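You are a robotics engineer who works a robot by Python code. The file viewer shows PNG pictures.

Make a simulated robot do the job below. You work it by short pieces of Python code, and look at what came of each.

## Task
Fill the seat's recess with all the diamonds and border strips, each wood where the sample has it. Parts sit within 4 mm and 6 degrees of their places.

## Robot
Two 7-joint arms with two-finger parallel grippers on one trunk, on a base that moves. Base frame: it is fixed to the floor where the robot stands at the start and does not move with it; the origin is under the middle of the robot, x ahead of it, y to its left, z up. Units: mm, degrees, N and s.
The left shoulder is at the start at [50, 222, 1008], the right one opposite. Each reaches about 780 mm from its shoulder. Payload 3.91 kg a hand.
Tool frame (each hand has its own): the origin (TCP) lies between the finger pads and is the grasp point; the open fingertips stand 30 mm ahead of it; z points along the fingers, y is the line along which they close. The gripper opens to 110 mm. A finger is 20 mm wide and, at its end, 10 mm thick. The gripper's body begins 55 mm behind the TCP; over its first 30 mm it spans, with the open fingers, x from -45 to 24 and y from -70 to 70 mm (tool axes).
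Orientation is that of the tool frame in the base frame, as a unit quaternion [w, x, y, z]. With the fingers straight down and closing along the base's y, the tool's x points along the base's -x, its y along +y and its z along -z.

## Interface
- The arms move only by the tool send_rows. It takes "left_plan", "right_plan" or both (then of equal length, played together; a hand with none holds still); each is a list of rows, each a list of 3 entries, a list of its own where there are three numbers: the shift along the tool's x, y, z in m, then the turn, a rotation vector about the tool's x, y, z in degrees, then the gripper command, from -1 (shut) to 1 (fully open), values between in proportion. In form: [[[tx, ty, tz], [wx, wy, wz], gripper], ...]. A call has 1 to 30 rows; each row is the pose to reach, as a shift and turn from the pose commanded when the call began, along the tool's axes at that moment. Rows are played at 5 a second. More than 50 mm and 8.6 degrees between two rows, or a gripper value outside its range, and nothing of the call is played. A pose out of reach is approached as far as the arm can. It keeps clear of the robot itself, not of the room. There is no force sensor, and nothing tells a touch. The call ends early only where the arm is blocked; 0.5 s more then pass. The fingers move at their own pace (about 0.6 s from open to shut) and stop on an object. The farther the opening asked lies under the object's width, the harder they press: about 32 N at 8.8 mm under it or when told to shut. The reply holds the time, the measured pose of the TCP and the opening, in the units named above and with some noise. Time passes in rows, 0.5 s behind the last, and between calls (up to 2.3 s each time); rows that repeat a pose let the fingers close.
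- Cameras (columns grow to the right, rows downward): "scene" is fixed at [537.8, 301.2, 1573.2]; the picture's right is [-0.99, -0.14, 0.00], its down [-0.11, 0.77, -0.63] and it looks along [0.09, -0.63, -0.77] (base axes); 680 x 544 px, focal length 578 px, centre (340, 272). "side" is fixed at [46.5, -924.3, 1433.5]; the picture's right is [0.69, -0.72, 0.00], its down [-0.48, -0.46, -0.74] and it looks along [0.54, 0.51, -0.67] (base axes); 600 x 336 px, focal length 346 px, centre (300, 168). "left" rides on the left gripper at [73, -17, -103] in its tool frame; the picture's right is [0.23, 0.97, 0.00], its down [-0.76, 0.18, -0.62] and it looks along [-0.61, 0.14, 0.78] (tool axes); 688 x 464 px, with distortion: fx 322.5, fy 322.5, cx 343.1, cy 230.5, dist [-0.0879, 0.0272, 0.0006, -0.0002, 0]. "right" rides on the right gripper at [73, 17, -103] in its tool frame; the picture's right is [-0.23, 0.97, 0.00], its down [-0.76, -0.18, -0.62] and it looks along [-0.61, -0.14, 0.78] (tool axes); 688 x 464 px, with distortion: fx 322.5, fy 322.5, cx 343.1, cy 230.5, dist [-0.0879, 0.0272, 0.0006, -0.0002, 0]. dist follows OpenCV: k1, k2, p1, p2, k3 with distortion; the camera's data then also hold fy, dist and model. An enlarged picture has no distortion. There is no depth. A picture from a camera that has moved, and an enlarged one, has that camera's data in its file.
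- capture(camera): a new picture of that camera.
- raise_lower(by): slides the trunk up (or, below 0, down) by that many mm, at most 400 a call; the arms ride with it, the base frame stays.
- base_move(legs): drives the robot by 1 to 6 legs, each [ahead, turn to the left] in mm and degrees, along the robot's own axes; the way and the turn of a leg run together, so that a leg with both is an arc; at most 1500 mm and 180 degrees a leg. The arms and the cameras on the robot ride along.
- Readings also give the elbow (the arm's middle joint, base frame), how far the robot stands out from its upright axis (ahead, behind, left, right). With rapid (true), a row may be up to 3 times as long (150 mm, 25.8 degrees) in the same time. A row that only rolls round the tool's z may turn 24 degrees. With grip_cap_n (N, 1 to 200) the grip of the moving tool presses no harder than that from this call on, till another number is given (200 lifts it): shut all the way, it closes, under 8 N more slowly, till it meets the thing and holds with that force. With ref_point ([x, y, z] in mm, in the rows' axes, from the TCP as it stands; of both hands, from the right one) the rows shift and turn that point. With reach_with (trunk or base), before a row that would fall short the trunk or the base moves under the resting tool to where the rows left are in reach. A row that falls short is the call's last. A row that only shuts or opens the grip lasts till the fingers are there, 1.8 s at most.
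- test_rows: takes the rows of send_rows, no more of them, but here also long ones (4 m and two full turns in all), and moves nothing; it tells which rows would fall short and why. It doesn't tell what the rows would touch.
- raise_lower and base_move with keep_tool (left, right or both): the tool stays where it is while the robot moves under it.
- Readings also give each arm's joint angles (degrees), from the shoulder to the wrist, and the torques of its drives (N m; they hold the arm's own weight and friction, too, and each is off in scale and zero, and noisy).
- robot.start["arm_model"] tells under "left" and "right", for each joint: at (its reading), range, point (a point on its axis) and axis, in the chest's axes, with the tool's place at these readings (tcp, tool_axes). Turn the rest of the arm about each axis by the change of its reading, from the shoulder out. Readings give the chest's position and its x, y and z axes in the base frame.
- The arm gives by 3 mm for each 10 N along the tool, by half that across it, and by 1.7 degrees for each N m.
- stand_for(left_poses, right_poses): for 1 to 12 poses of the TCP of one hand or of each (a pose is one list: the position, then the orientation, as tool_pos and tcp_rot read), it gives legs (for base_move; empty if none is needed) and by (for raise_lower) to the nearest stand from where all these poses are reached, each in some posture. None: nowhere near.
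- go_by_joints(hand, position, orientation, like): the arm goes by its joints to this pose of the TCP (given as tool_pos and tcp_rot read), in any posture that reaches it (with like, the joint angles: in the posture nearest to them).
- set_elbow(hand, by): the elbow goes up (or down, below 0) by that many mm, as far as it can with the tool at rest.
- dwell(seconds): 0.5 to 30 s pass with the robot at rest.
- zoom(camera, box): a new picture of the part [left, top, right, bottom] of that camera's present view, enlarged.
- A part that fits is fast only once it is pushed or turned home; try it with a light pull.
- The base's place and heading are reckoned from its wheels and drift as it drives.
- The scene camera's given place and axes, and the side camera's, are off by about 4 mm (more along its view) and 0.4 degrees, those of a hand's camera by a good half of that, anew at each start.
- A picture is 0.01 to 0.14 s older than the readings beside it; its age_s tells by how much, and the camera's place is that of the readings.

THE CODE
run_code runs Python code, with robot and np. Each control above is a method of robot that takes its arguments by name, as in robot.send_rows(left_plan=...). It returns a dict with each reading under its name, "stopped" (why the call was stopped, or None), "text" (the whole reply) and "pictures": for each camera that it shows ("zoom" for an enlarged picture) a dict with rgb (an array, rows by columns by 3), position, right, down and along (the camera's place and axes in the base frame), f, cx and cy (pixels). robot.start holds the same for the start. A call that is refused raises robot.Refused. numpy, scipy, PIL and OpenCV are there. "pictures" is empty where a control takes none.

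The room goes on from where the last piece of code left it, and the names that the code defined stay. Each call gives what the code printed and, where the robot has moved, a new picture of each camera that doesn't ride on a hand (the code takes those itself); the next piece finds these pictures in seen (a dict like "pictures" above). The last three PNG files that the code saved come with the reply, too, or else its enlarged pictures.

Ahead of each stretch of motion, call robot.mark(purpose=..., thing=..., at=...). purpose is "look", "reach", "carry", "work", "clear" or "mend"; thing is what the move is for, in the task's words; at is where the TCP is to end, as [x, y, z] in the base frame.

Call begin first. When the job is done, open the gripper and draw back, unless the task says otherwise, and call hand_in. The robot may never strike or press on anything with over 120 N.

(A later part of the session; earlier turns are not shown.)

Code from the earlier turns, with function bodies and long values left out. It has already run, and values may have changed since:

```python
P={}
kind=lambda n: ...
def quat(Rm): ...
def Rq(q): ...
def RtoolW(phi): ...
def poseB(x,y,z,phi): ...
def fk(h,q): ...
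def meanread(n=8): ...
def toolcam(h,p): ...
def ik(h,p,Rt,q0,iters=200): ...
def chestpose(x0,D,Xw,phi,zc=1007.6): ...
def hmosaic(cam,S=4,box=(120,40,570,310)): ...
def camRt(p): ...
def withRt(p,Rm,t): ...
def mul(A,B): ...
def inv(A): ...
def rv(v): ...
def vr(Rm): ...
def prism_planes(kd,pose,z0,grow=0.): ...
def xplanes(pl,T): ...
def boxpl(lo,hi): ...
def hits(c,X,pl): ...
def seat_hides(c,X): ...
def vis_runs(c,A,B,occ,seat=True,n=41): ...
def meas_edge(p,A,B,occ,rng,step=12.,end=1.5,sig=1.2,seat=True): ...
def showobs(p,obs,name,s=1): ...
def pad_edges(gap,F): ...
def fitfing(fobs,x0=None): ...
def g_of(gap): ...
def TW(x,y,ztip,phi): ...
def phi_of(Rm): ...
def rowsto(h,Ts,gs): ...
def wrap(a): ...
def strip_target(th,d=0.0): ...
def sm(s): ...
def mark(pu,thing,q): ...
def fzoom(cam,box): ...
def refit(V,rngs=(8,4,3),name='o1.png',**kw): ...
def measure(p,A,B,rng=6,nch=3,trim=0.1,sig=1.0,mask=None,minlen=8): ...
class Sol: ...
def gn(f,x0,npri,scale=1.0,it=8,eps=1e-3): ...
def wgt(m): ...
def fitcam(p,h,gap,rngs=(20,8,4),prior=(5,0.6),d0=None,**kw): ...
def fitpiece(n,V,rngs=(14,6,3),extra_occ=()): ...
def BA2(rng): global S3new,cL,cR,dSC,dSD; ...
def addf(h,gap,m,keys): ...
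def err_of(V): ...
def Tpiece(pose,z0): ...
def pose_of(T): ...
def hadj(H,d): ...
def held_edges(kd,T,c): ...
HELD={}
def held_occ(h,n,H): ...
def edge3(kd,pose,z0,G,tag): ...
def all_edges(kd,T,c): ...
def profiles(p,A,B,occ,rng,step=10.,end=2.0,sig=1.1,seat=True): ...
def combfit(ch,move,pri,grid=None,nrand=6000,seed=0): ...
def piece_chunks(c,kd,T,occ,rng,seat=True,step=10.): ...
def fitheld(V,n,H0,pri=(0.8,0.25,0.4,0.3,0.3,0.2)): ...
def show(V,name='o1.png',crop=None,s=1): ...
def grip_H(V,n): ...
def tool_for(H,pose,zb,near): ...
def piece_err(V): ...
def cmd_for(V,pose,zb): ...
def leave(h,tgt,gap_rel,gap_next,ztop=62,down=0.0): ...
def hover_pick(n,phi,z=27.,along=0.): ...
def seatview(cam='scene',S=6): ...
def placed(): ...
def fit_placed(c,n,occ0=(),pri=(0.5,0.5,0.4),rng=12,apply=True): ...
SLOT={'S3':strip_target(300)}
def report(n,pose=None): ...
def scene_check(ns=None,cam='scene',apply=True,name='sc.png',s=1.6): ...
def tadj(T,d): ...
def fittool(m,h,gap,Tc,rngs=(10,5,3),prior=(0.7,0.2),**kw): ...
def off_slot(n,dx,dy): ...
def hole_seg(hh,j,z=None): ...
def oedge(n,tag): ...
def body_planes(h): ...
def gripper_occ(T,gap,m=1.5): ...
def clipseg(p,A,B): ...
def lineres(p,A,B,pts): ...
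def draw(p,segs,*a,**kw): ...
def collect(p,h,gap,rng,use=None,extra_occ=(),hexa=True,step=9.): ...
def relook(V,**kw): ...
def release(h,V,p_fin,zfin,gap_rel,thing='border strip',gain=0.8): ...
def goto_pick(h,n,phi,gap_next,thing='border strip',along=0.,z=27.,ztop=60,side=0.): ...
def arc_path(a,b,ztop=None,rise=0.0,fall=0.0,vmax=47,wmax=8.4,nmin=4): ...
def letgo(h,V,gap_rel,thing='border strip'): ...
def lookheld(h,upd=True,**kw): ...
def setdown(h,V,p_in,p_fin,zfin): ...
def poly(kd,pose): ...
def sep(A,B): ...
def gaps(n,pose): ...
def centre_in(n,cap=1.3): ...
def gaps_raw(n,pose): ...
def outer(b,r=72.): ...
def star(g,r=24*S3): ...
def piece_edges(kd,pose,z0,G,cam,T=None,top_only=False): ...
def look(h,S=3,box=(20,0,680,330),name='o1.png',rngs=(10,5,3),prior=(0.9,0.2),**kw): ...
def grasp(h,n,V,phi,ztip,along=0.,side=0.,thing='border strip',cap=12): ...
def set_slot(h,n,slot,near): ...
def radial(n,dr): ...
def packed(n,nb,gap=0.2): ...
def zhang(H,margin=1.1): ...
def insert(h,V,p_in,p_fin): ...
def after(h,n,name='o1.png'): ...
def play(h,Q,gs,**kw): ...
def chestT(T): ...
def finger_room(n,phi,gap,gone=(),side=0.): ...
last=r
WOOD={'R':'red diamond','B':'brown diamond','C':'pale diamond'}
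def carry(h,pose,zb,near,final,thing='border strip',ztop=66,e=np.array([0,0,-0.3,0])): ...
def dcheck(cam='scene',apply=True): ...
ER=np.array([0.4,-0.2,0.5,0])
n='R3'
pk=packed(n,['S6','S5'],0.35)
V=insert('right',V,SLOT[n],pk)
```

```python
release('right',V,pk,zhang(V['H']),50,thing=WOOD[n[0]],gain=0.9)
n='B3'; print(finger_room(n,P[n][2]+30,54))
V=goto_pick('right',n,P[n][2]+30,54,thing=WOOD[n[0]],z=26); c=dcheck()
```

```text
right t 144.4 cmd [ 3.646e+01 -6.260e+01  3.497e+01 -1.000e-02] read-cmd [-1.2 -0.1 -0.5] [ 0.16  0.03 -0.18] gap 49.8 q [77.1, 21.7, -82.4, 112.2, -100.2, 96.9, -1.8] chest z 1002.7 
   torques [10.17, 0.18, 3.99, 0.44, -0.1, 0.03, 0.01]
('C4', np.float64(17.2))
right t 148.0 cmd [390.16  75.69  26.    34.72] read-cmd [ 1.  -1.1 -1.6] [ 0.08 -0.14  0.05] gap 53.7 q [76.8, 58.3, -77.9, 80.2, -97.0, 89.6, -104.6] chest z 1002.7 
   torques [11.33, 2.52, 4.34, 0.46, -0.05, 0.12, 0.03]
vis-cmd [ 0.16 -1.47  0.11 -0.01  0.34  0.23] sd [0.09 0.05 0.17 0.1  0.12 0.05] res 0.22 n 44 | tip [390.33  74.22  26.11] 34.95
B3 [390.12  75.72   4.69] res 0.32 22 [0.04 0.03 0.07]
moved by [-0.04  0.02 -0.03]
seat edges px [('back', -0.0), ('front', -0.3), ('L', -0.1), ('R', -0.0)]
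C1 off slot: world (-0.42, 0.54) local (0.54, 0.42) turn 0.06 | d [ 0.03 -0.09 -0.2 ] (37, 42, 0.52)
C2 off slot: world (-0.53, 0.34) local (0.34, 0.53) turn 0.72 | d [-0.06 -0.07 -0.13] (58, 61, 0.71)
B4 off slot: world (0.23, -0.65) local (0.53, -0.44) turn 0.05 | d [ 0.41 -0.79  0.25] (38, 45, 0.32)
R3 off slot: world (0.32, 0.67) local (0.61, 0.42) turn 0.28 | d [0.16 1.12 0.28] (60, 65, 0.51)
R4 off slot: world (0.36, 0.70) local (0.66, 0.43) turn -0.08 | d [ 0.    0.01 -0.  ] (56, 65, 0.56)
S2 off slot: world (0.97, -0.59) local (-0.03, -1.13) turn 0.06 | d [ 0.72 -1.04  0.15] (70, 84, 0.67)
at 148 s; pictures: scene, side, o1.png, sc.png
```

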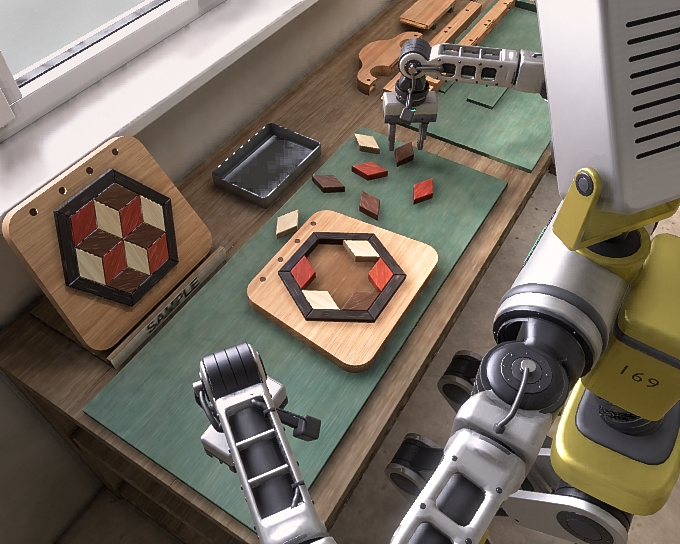

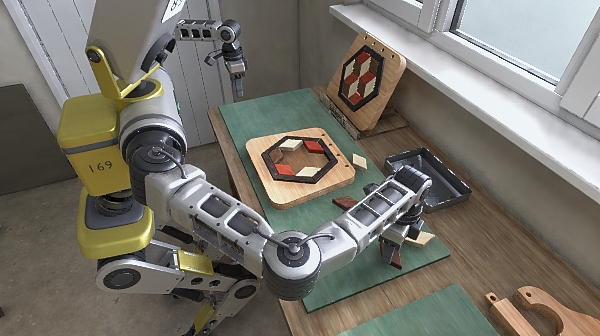

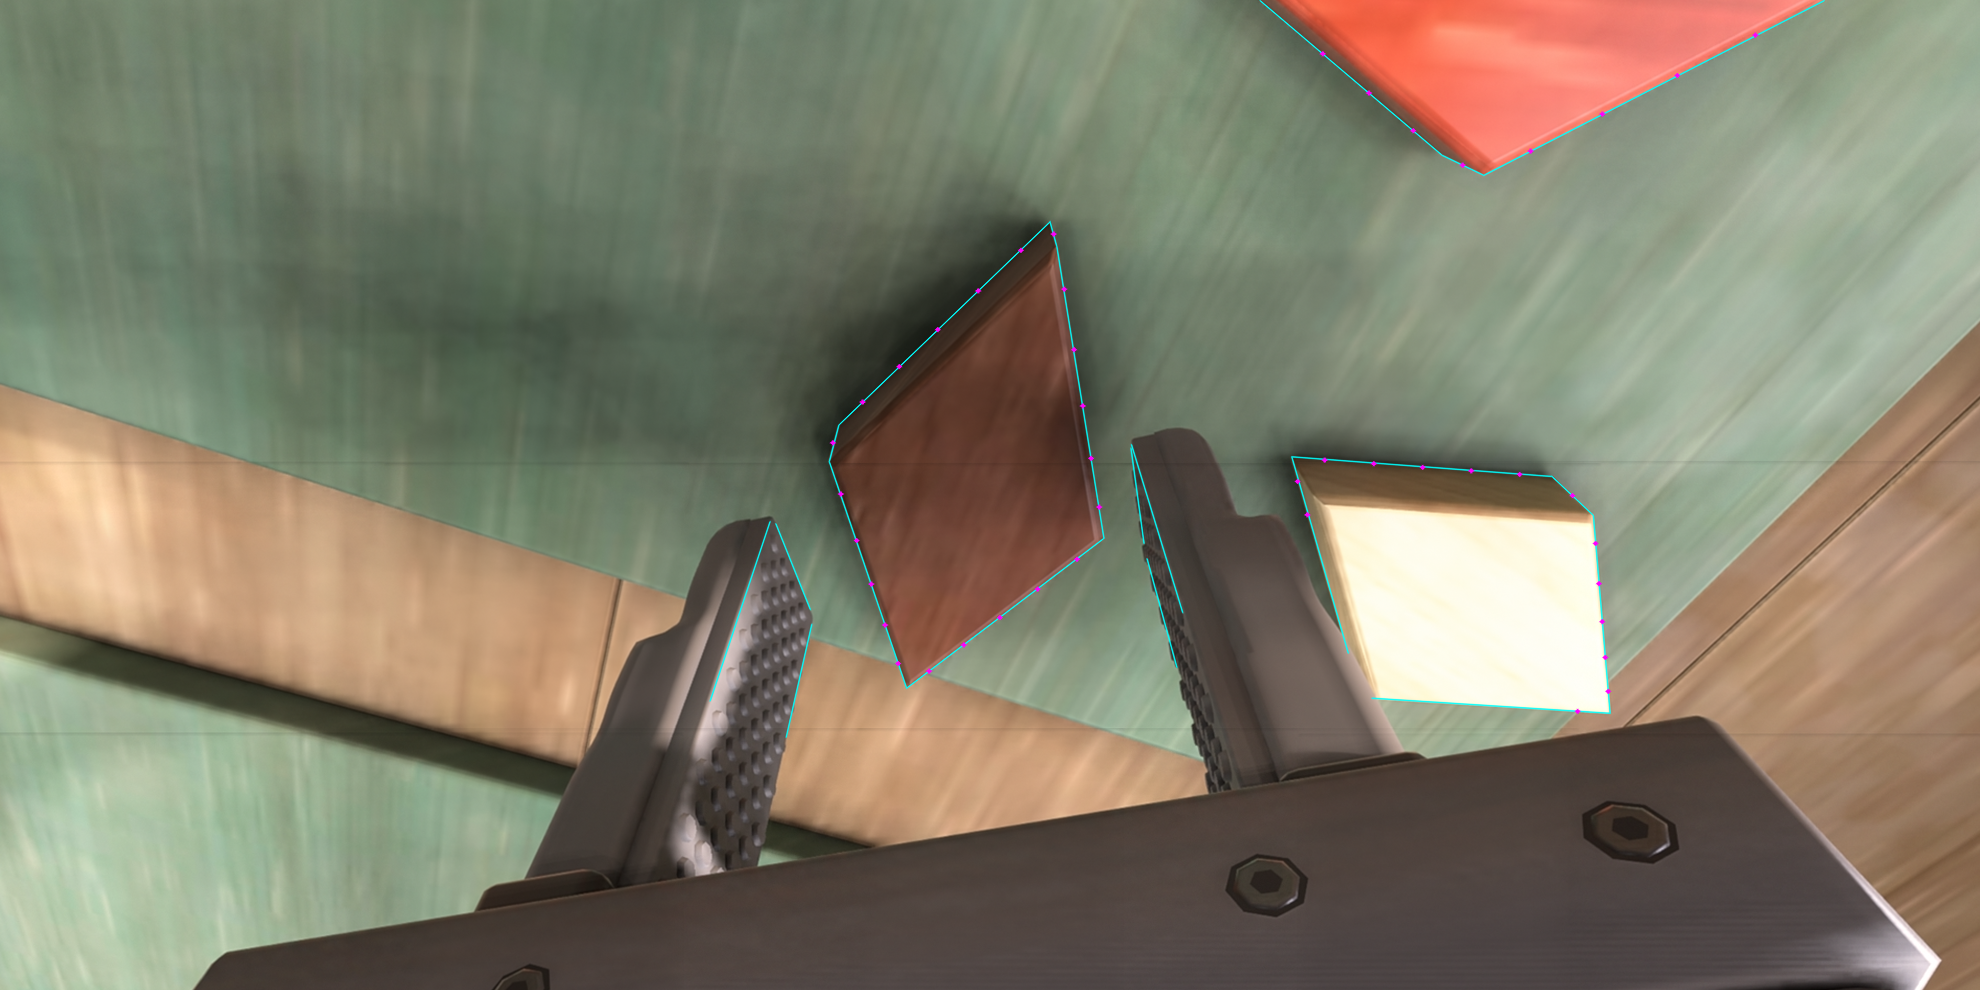

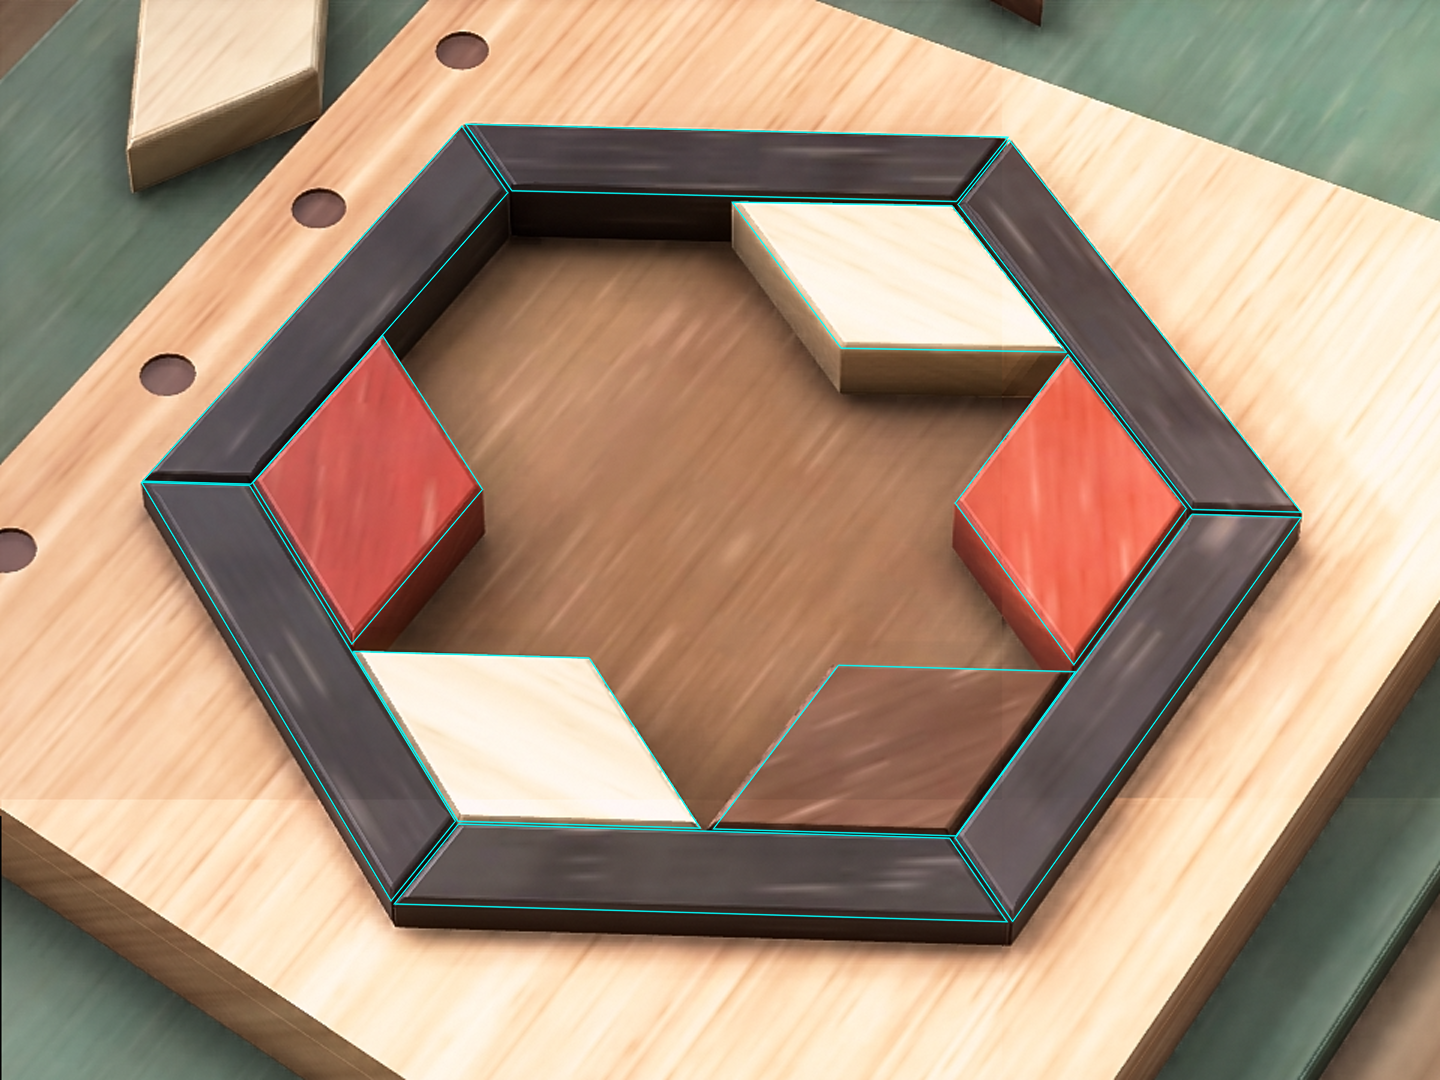

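```python
V=grasp('right',n,V,P[n][2]+30,10.0,thing=WOOD[n[0]]); set_slot('right',n,outer(60),0)
V=carry('right',SLOT[n],37.8,0,(SLOT[n],25),thing=WOOD[n[0]],e=ER); print(gaps(n,pose_of(mul(V['T'],V['H'])))); pk=packed(n,['S3','S4'],0.35)
```

```text
right t 150.4 cmd [389.96  77.19   9.89  34.46] read-cmd [ 0.1 -0.6  0. ] [-0.03 -0.11 -0.17] gap 40.9 q [75.3, 57.4, -78.4, 79.0, -97.7, 87.7, -104.4] chest z 1002.7 
   torques [10.96, 2.37, 4.3, 0.25, -0.05, 0.03, -0.01]
vis-cmd [ 0.19  0.92 -0.89  0.03 -0.06  0.46] sd [0.11 0.17 0.37 0.17 0.18 0.08] res 0.94 n 20 | tip [390.15  78.11   9.  ] 34.91
held d [-0.25  0.12  0.22 -0.17 -0.3  -0.01] sd [0.06 0.03 0.14 0.16 0.14 0.06] (60, 64, 0.52) | in W [390.34  78.43   4.92] z -1.22 tilt [-0.21 -0.35]
H [-0.32  0.16 40.22]
slot [ 36.    62.35 -30.  ] hand -0.0
14 rows; every row is in reach
right t 153.5 cmd [ 3.528e+01  6.240e+01  4.752e+01 -1.000e-02] read-cmd [ 0.3 -1.1 -0.7] [-0.03 -0.25  0.08] gap 40.5 q [81.7, 14.7, -81.2, 81.6, -99.0, 95.5, -25.1] chest z 1001.7 
   torques [12.95, 0.32, 4.34, 0.13, -0.08, -0.08, -0.03]
vis-cmd [ 0.95 -1.39  0.87  0.06 -0.08  0.1 ] sd [0.06 0.05 0.07 0.03 0.06 0.02] res 0.35 n 78 | tip [36.23 61.   48.39] 0.09
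held d [ 0.01  0.07 -0.01 -0.02 -0.19 -0.02] sd [0.04 0.03 0.05 0.15 0.14 0.06] (51, 61, 0.35) | in W [ 36.6   61.24 -29.88] z 38.18 tilt [-0.58 -0.25]
B3 off slot: world (0.60, -1.11) local (1.07, -0.66) turn 0.12 z 38.18
{'C2': -0.33, 'R4': 2.11, 'S3': 0.94, 'S4': 1.83}
packed B3 off slot: world (0.38, 0.39) local (0.14, 0.53) turn 0.00 {'C2': 1.1, 'R4': 1.18, 'S3': 0.35, 'S4': 0.35}
at 154 s; pictures: scene, side, o2.png, o1.png
```

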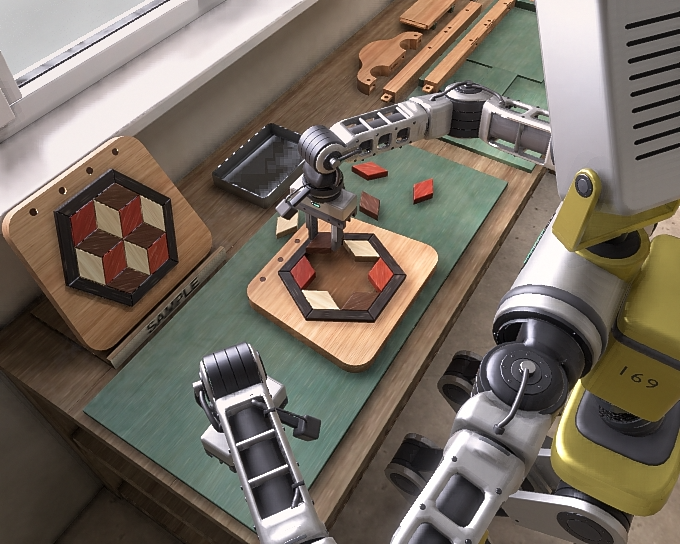

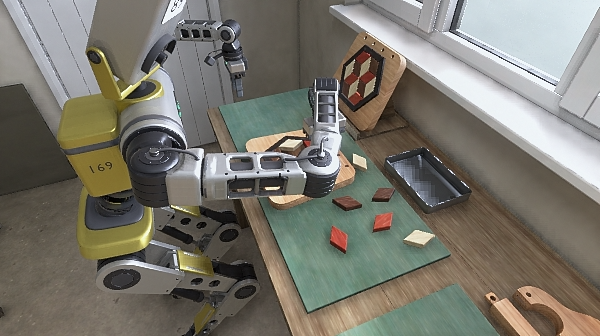

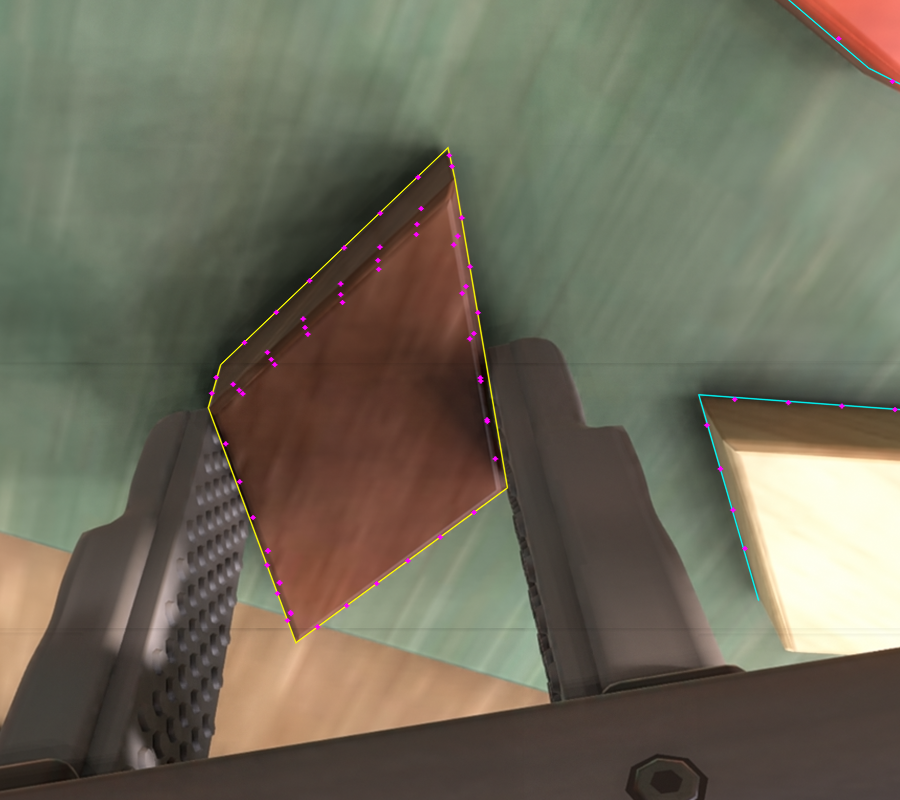

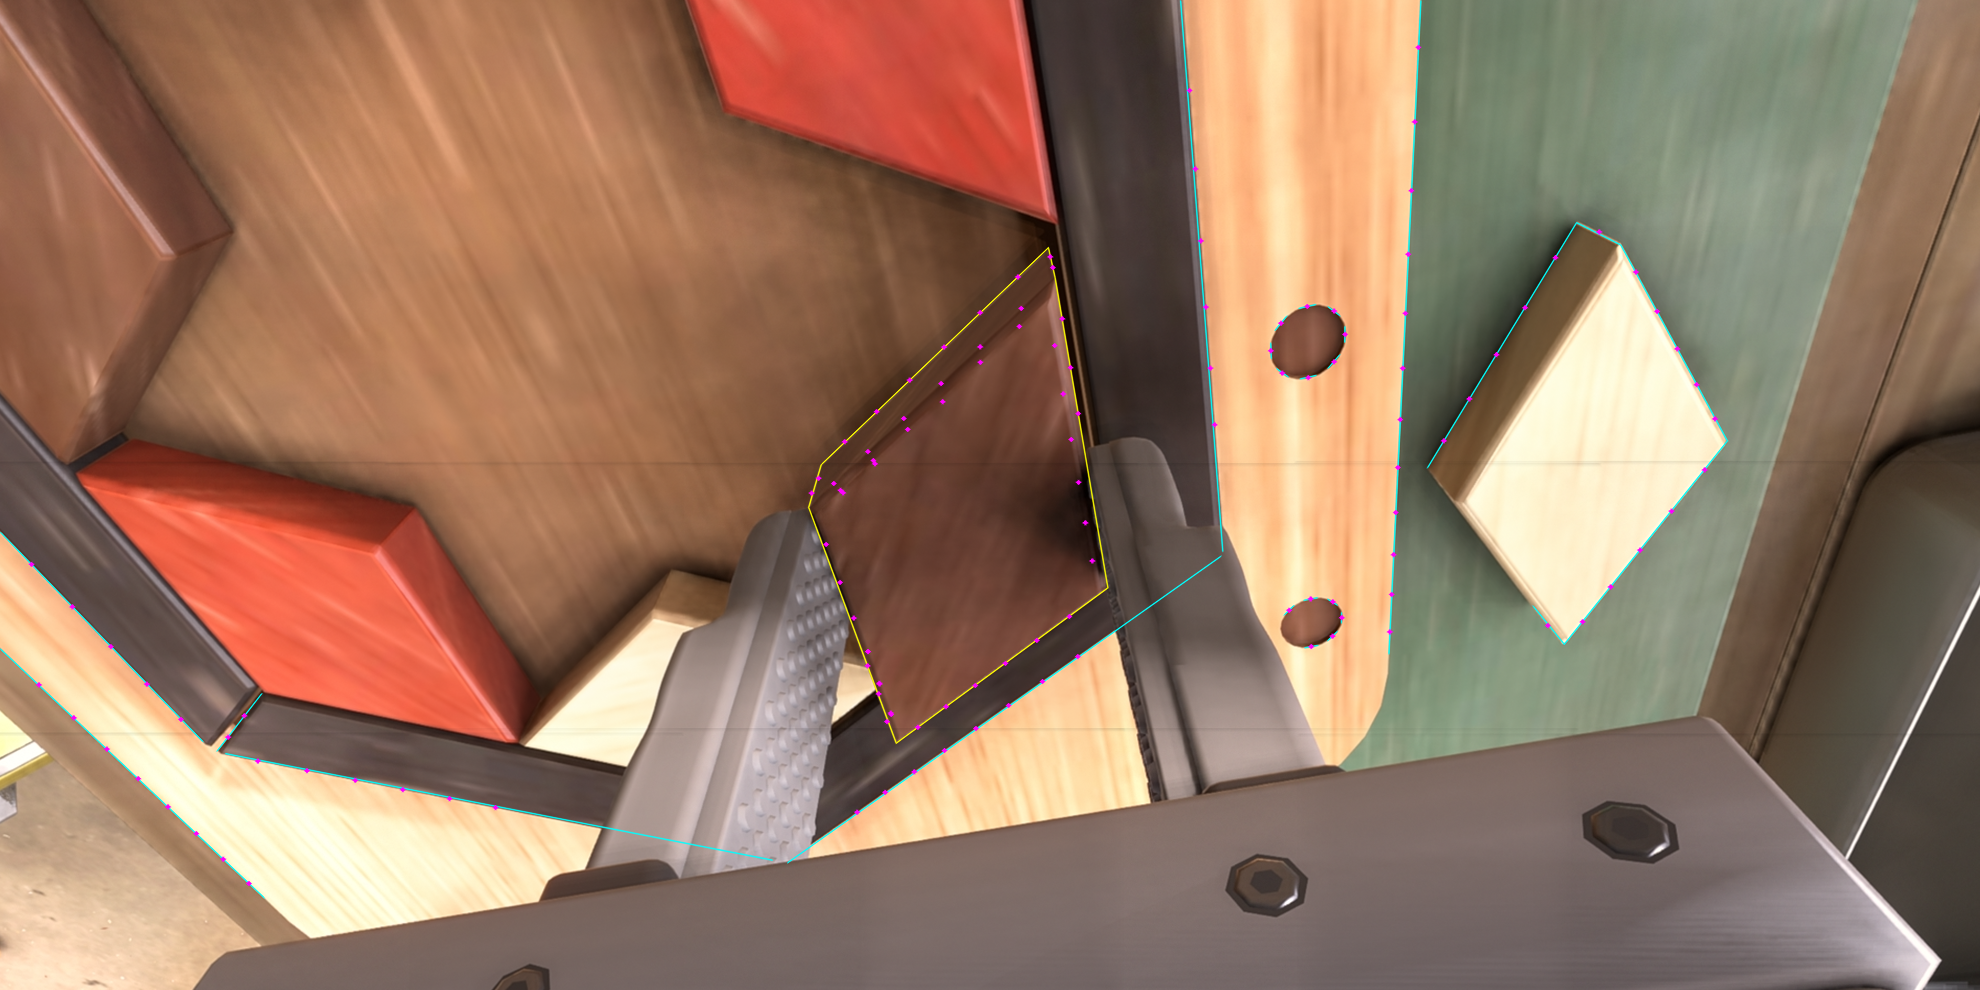

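```python
def hcheck(V,h='right',names=None,apply=False):
    occ=gripper_occ(V['T'],V['gap'])
    if h in HELD:
        try: occ=list(occ)+list(held_occ(h,*HELD[h]))
        except Exception as ex: print('occ',ex)
    for m in (names or [m for m in placed() if kind(m)=='D']):
        o=fit_placed(V['cam'],m,occ0=occ,pri=(0.8,0.8,0.8),rng=12,apply=apply)
        if o: print(report(m,P[m] if apply else P[m]+o[0]),'| d',o[0].round(2),'sd',o[1].round(2),o[3])
hcheck(V)
```

```text
C1 hidden
C2 off slot: world (-0.40, -0.15) local (-0.15, 0.40) turn 0.77 | d [ 0.12 -0.49  0.06] sd [0.12 0.18 0.18] (17, 22, 0.37)
B4 off slot: world (-0.38, 0.56) local (-0.61, 0.30) turn 0.21 | d [-0.61  1.21  0.16] sd [0.06 0.06 0.14] (27, 30, 0.62)
R3 off slot: world (0.37, 0.61) local (0.63, 0.34) turn 0.14 | d [ 0.05 -0.06 -0.14] sd [0.06 0.04 0.11] (42, 52, 0.62)
R4 off slot: world (0.53, 0.82) local (0.87, 0.45) turn -0.01 | d [0.17 0.12 0.08] sd [0.04 0.06 0.13] (23, 24, 0.33)
at 154 s; pictures: none, as the robot has not moved
```

```python
hcheck(V,names=['B4','R3'],apply=True)
P['C2'][:2]+=[0.06,-0.25]
mark('carry',WOOD[n[0]],cmd_for(V,pk,zhang(V['H'])))
V=insert('right',V,SLOT[n]+[0,0.1,0],pk)
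```

```text
B4 off slot: world (-0.38, 0.56) local (-0.61, 0.30) turn 0.21 | d [-0.61  1.21  0.16] sd [0.06 0.06 0.14] (27, 30, 0.62)
R3 off slot: world (0.37, 0.61) local (0.63, 0.34) turn 0.14 | d [ 0.05 -0.06 -0.14] sd [0.06 0.04 0.11] (42, 52, 0.62)
right t 154.8 cmd [35.08 63.91 34.13 -0.13] read-cmd [-0.5 -0.1  0.9] [ 0.03 -0.16  0.11] gap 40.5 q [80.6, 14.4, -82.1, 80.6, -99.9, 94.1, -25.8] chest z 1001.7 
   torques [12.9, 0.59, 4.06, 0.36, -0.22, -0.06, -0.04]
vis-cmd [ 0.68 -0.75  0.75 -0.02 -0.02  0.25] sd [0.05 0.05 0.08 0.02 0.07 0.02] res 0.44 n 68 | tip [35.76 63.16 34.88] 0.12
held d [-0.02 -0.11 -0.03  0.13 -0.29  0.18] sd [0.04 0.03 0.05 0.16 0.14 0.06] (51, 59, 0.26) | in W [ 36.2   63.24 -30.03] z 24.7 tilt [-0.8  -0.04]
B3 off slot: world (0.11, 1.03) local (-0.42, 0.95) turn 0.16 z 24.67
{'C2': 2.08, 'R4': 0.9, 'S3': 0.29, 'S4': -0.32} tips above parts 0.98
at 155 s; pictures: scene, side, o1.png
```

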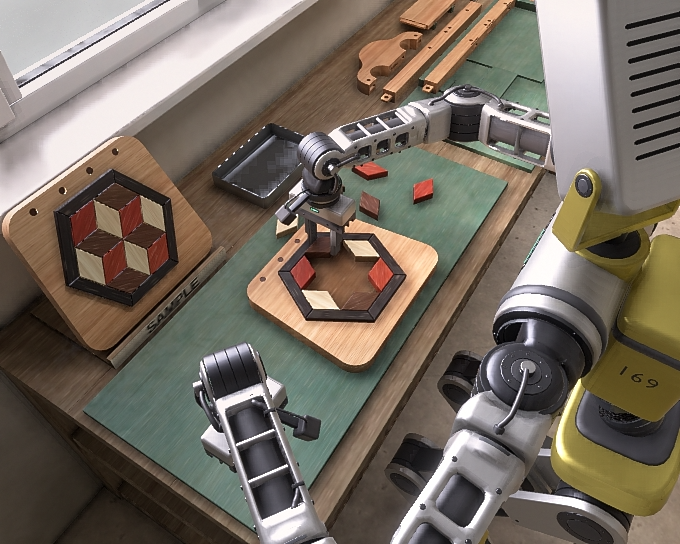

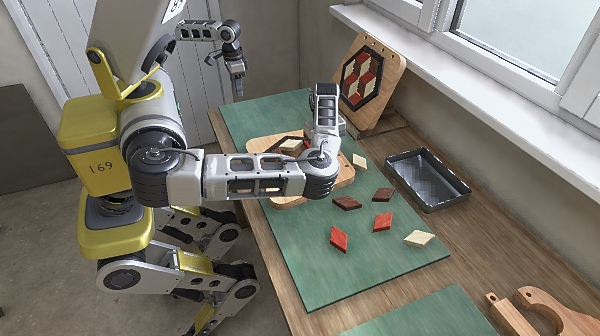

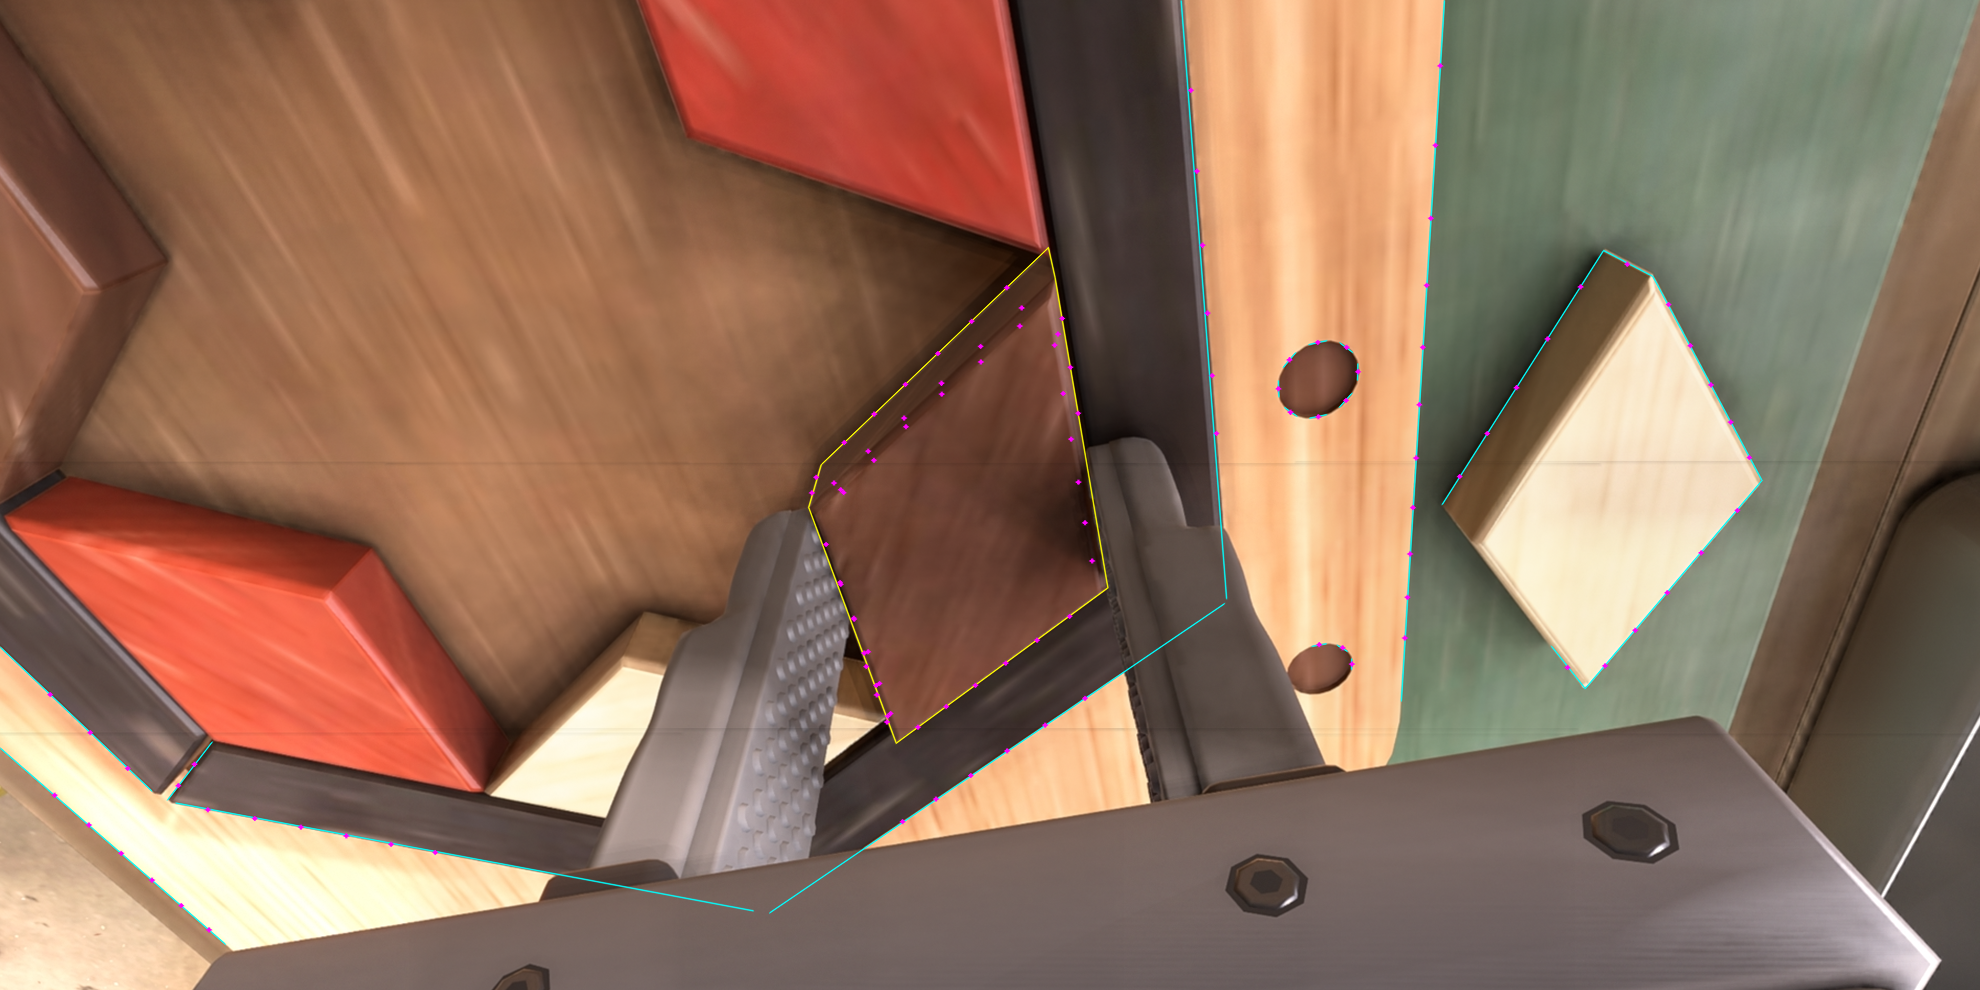

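```python
release('right',V,pk,zhang(V['H']),50,thing=WOOD[n[0]],gain=0.9)
n='R2'; print(finger_room(n,P[n][2]+30,54))
V=goto_pick('right',n,P[n][2]+30,54,thing=WOOD[n[0]],z=26); c=dcheck(apply=False)
```

```text
right t 155.7 cmd [35.32 63.33 34.24 -0.27] read-cmd [-0.6  0.6  0.9] [-0.13 -0.19 -0.17] gap 49.5 q [80.6, 14.4, -82.0, 80.6, -99.9, 94.2, -25.3] chest z 1001.7 
   torques [12.8, -0.19, 4.04, 0.75, -0.12, 0.03, -0.01]
('R1', np.float64(53.1))
right t 158.8 cmd [302.4  -16.96  26.    27.59] read-cmd [-0.5 -1.  -0.4] [ 0.    0.   -0.13] gap 53.5 q [74.2, 65.7, -78.3, 112.3, -97.0, 90.0, -72.5] chest z 1001.7 
   torques [8.55, 2.38, 4.14, 0.4, -0.12, 0.0, 0.01]
vis-cmd [-0.9  -1.6   1.2  -0.01  0.06  0.05] sd [0.1  0.05 0.17 0.08 0.11 0.04] res 0.38 n 46 | tip [301.49 -18.56  27.2 ] 27.64
R2 [302.34 -16.96  -2.46] res 0.2 22 [0.05 0.03 0.07]
moved by [-0.05 -0.   -0.05]
seat edges px [('back', -0.0), ('front', -0.3), ('L', -0.1), ('R', -0.0)]
C1 off slot: world (-0.45, 0.64) local (0.64, 0.45) turn 0.25 | d [-0.03  0.1   0.19] (40, 45, 0.5)
C2 off slot: world (-0.50, 0.35) local (0.35, 0.50) turn 0.74 | d [-0.03  0.26  0.02] (58, 61, 0.66)
B3 off slot: world (0.09, 0.22) local (-0.03, 0.23) turn 0.76 | d [-0.27 -0.23  0.74] (57, 61, 0.48)
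B4 off slot: world (0.20, -0.63) local (0.49, -0.44) turn 0.06 | d [ 0.58 -1.19 -0.14] (37, 45, 0.43)
R3 off slot: world (0.34, 0.69) local (0.64, 0.43) turn 0.33 | d [-0.03  0.08  0.18] (60, 65, 0.55)
R4 off slot: world (0.37, 0.70) local (0.67, 0.42) turn -0.09 | d [ 0.01 -0.   -0.01] (56, 65, 0.56)
S2 off slot: world (0.97, -0.59) local (-0.02, -1.13) turn 0.06 | d [ 0.72 -1.04  0.15] (70, 84, 0.69)
at 159 s; pictures: scene, side, o1.png, sc.png
```

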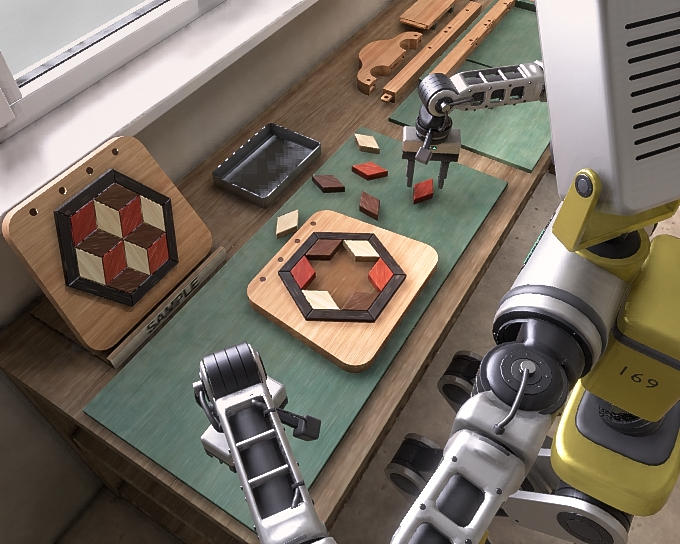

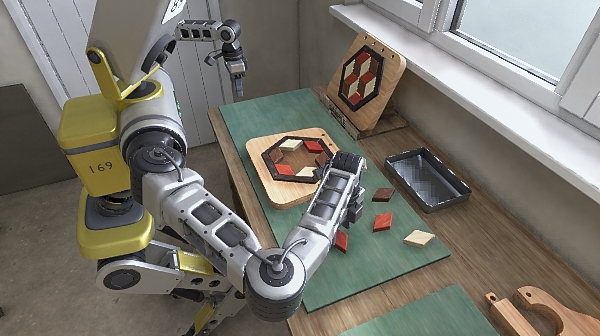

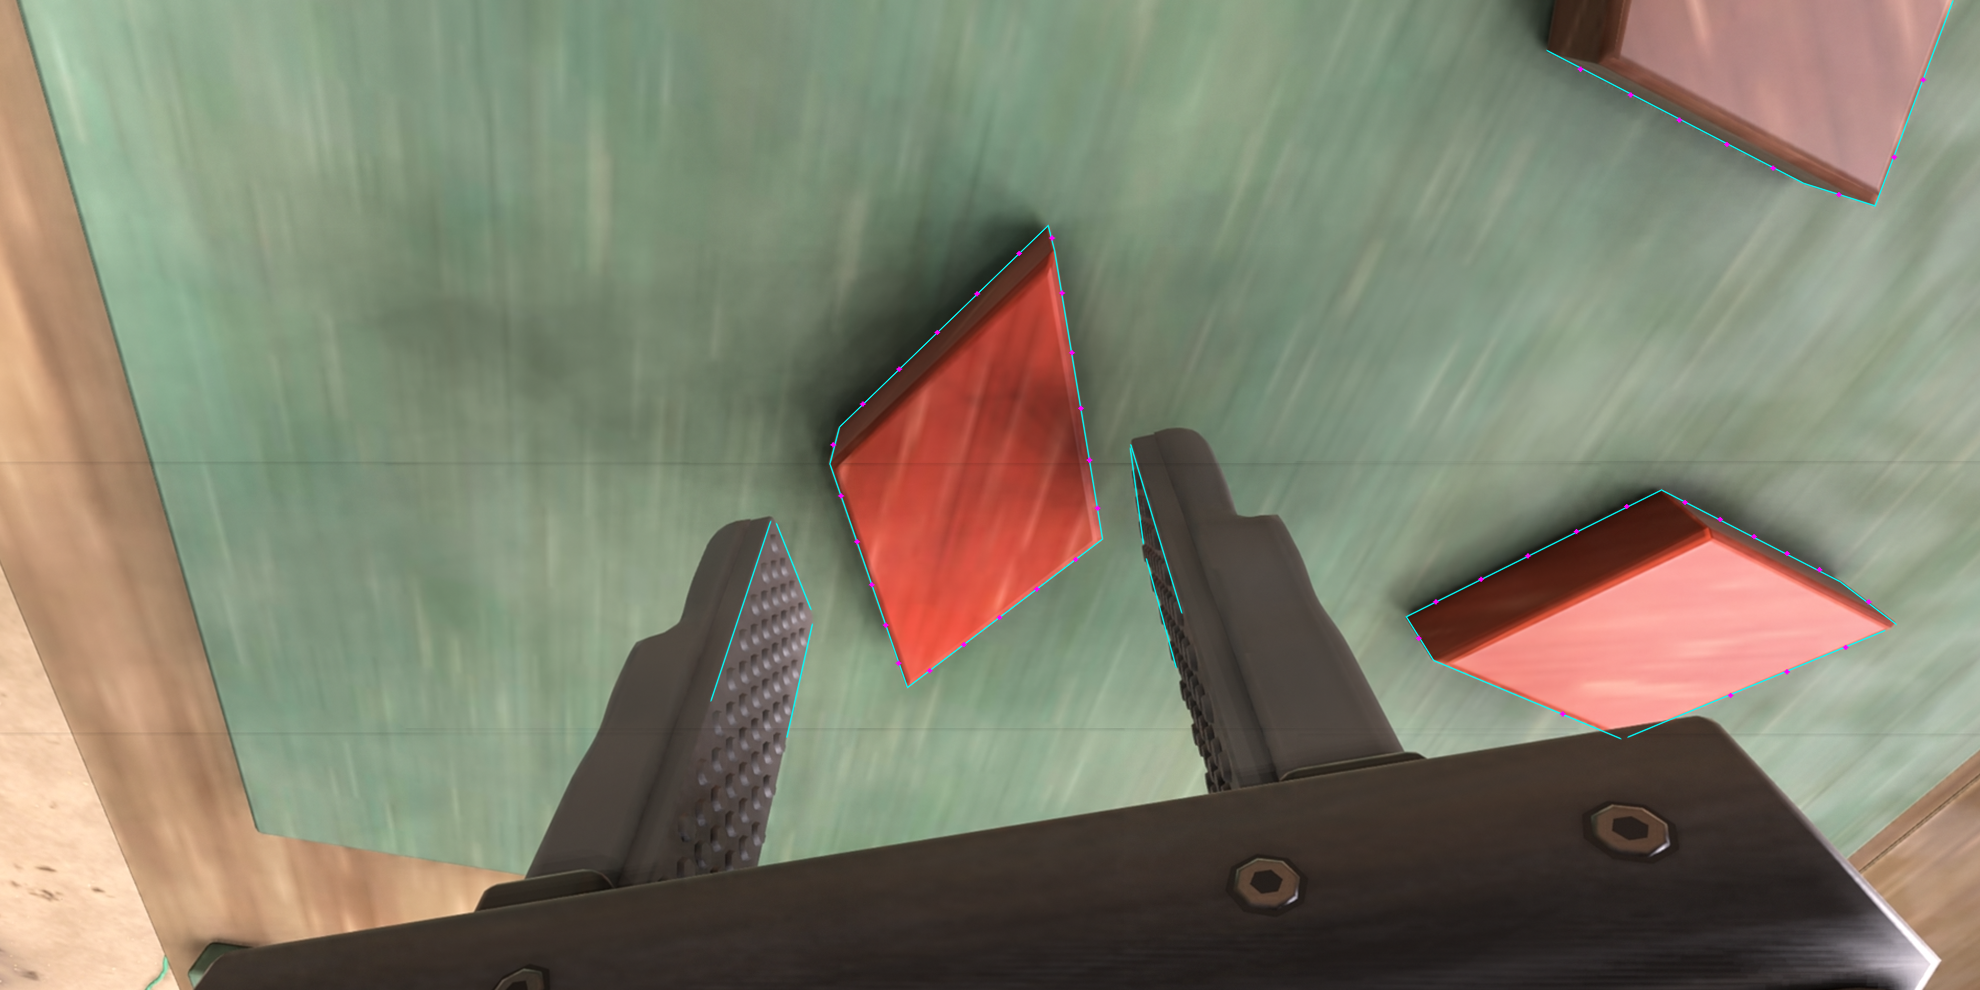

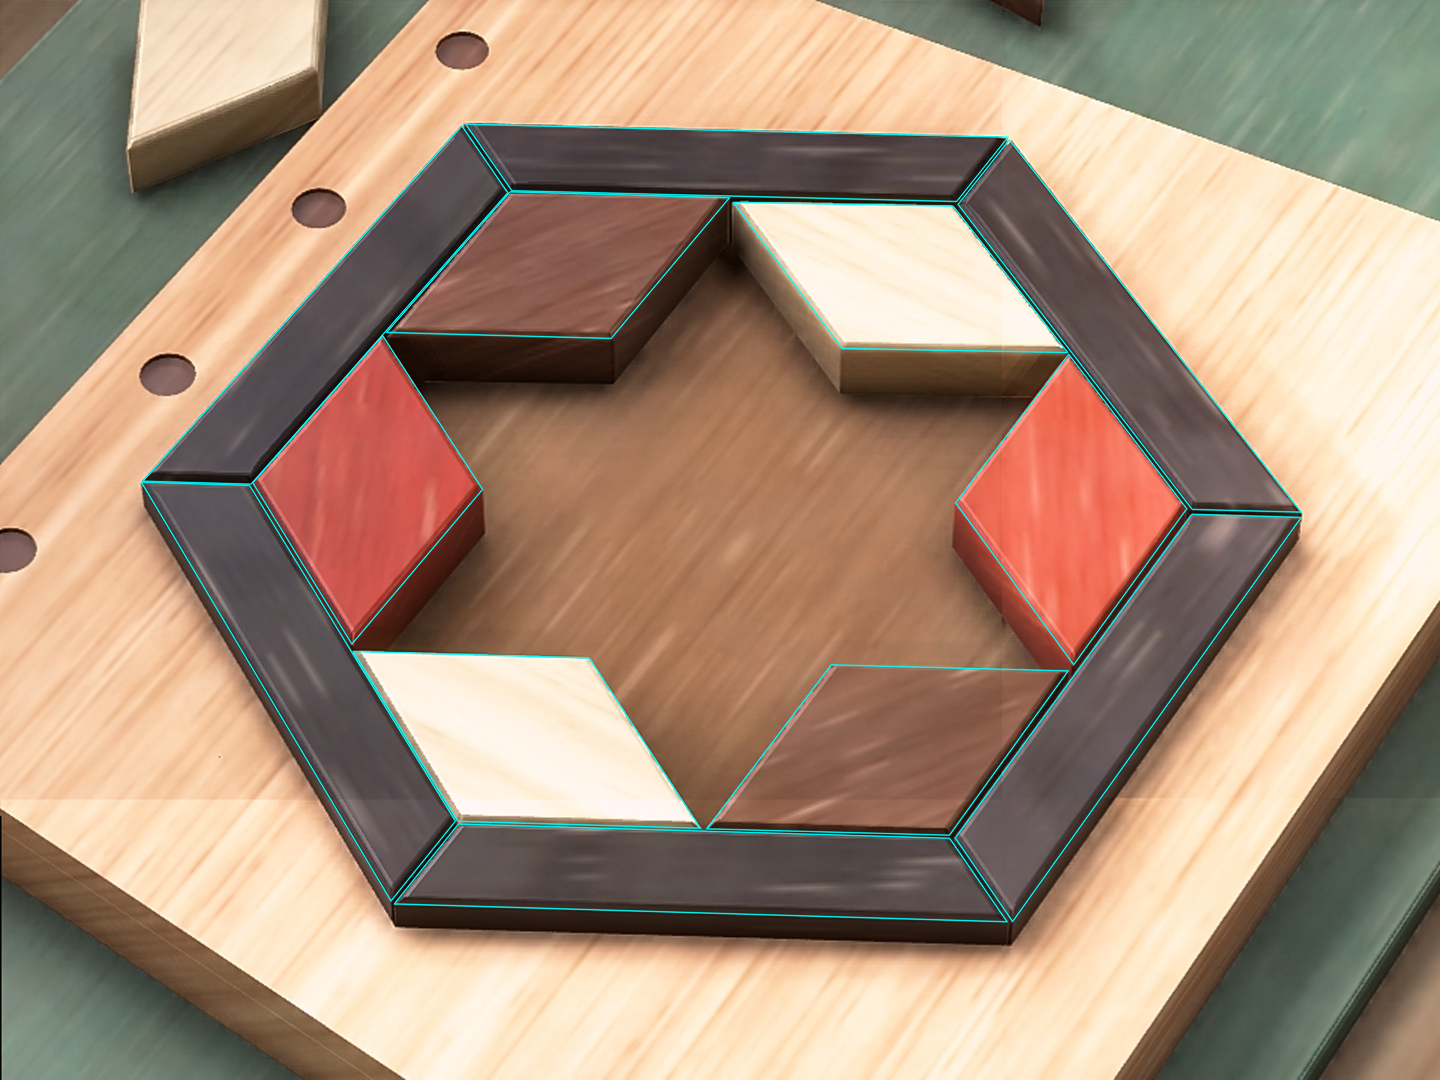

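```python
P['B3']=P['B3']+[-0.27,-0.23,0.6]
V=grasp('right',n,V,P[n][2]+30,10.0,thing=WOOD[n[0]]); set_slot('right',n,star(210),60)
p_in=radial(n,-1.5); print(p_in,gaps(n,p_in))
V=carry('right',p_in,37.8,60,(SLOT[n],25),thing=WOOD[n[0]],e=ER); print(gaps(n,pose_of(mul(V['T'],V['H'])))); hcheck(V); pk=packed(n,['C1','B4'],0.25)
```

```text
right t 161.4 cmd [303.25 -15.36   8.8   27.49] read-cmd [-0.6  0.2  0.5] [ 0.    0.   -0.02] gap 40.7 q [72.4, 65.2, -79.2, 111.1, -98.8, 87.8, -73.1] chest z 1001.7 
   torques [8.72, 2.23, 4.12, 0.46, -0.09, 0.02, -0.02]
vis-cmd [-0.9  -0.09  1.39 -0.04  0.03 -0.06] sd [0.14 0.21 0.35 0.14 0.18 0.07] res 0.26 n 22 | tip [302.34 -15.45  10.2 ] 27.43
held d [ 1.17  0.13 -0.16 -0.19 -0.33 -0.08] sd [0.06 0.03 0.15 0.16 0.14 0.06] (52, 64, 0.52) | in W [301.28 -15.8   -2.49] z 0.36 tilt [-0.18 -0.28]
H [ 1.1   0.17 39.83]
slot [-36.   -20.78  30.  ] hand 59.9
[-34.70096189 -20.03460969  30.        ] {'C1': 2.05, 'B4': 0.84, 'S1': 2.59}
14 rows; every row is in reach
right t 164.5 cmd [-34.4  -18.97  47.13  59.92] read-cmd [-0.9  0.2  0.6] [-0.01 -0.11 -0.02] gap 40.7 q [81.9, 7.2, -84.0, 91.9, -97.9, 95.3, -67.0] chest z 1002.2 
   torques [11.66, 0.1, 4.35, 0.65, -0.13, -0.03, -0.03]
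vis-cmd [ 0.3   0.4   1.29 -0.11  0.09  0.14] sd [0.08 0.05 0.08 0.07 0.04 0.03] res 0.39 n 59 | tip [-34.1  -18.57  48.42] 60.06
held d [ 0.03  0.06  0.02 -0.12 -0.22 -0.06] sd [0.03 0.03 0.05 0.15 0.14 0.05] (56, 60, 0.27) | in W [-34.88 -19.39  30.2 ] z 38.57 tilt [ 0.08 -0.52]
R2 off slot: world (1.12, 1.39) local (1.67, 0.64) turn 0.20 z 38.57
{'C1': 1.59, 'B4': 1.52, 'S1': 2.76}
C1 off slot: world (-0.69, 0.40) local (0.40, 0.69) turn 0.10 | d [-0.27 -0.14  0.04] sd [0.03 0.05 0.09] (37, 39, 0.63)
C2 off slot: world (-0.62, 0.01) local (0.01, 0.62) turn 0.68 | d [-0.15 -0.08 -0.04] sd [0.32 0.15 0.6 ] (8, 8, 0.37)
B3 off slot: world (-0.16, 0.08) local (-0.18, -0.01) turn 0.85 | d [-0.25 -0.14  0.23] sd [0.14 0.1  0.54] (6, 6, 0.03)
B4 off slot: world (-1.04, 0.39) local (-1.10, -0.19) turn -0.29 | d [-0.67 -0.18 -0.5 ] sd [0.03 0.02 0.06] (53, 60, 0.46)
R3 off slot: world (0.04, 0.58) local (0.33, 0.49) turn 0.35 | d [-0.33 -0.02  0.21] sd [0.04 0.03 0.08] (56, 56, 0.72)
R4 off slot: world (0.56, 1.05) local (1.01, 0.63) turn -0.22 | d [ 0.2   0.34 -0.13] sd [0.21 0.36 0.59] (6, 9, 0.08)
packed R2 off slot: world (-1.12, 0.15) local (-0.89, 0.69) turn 0.00 {'C1': 0.25, 'B4': 0.25, 'S1': 0.2}
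at 165 s; pictures: scene, side, o2.png, o1.png
```

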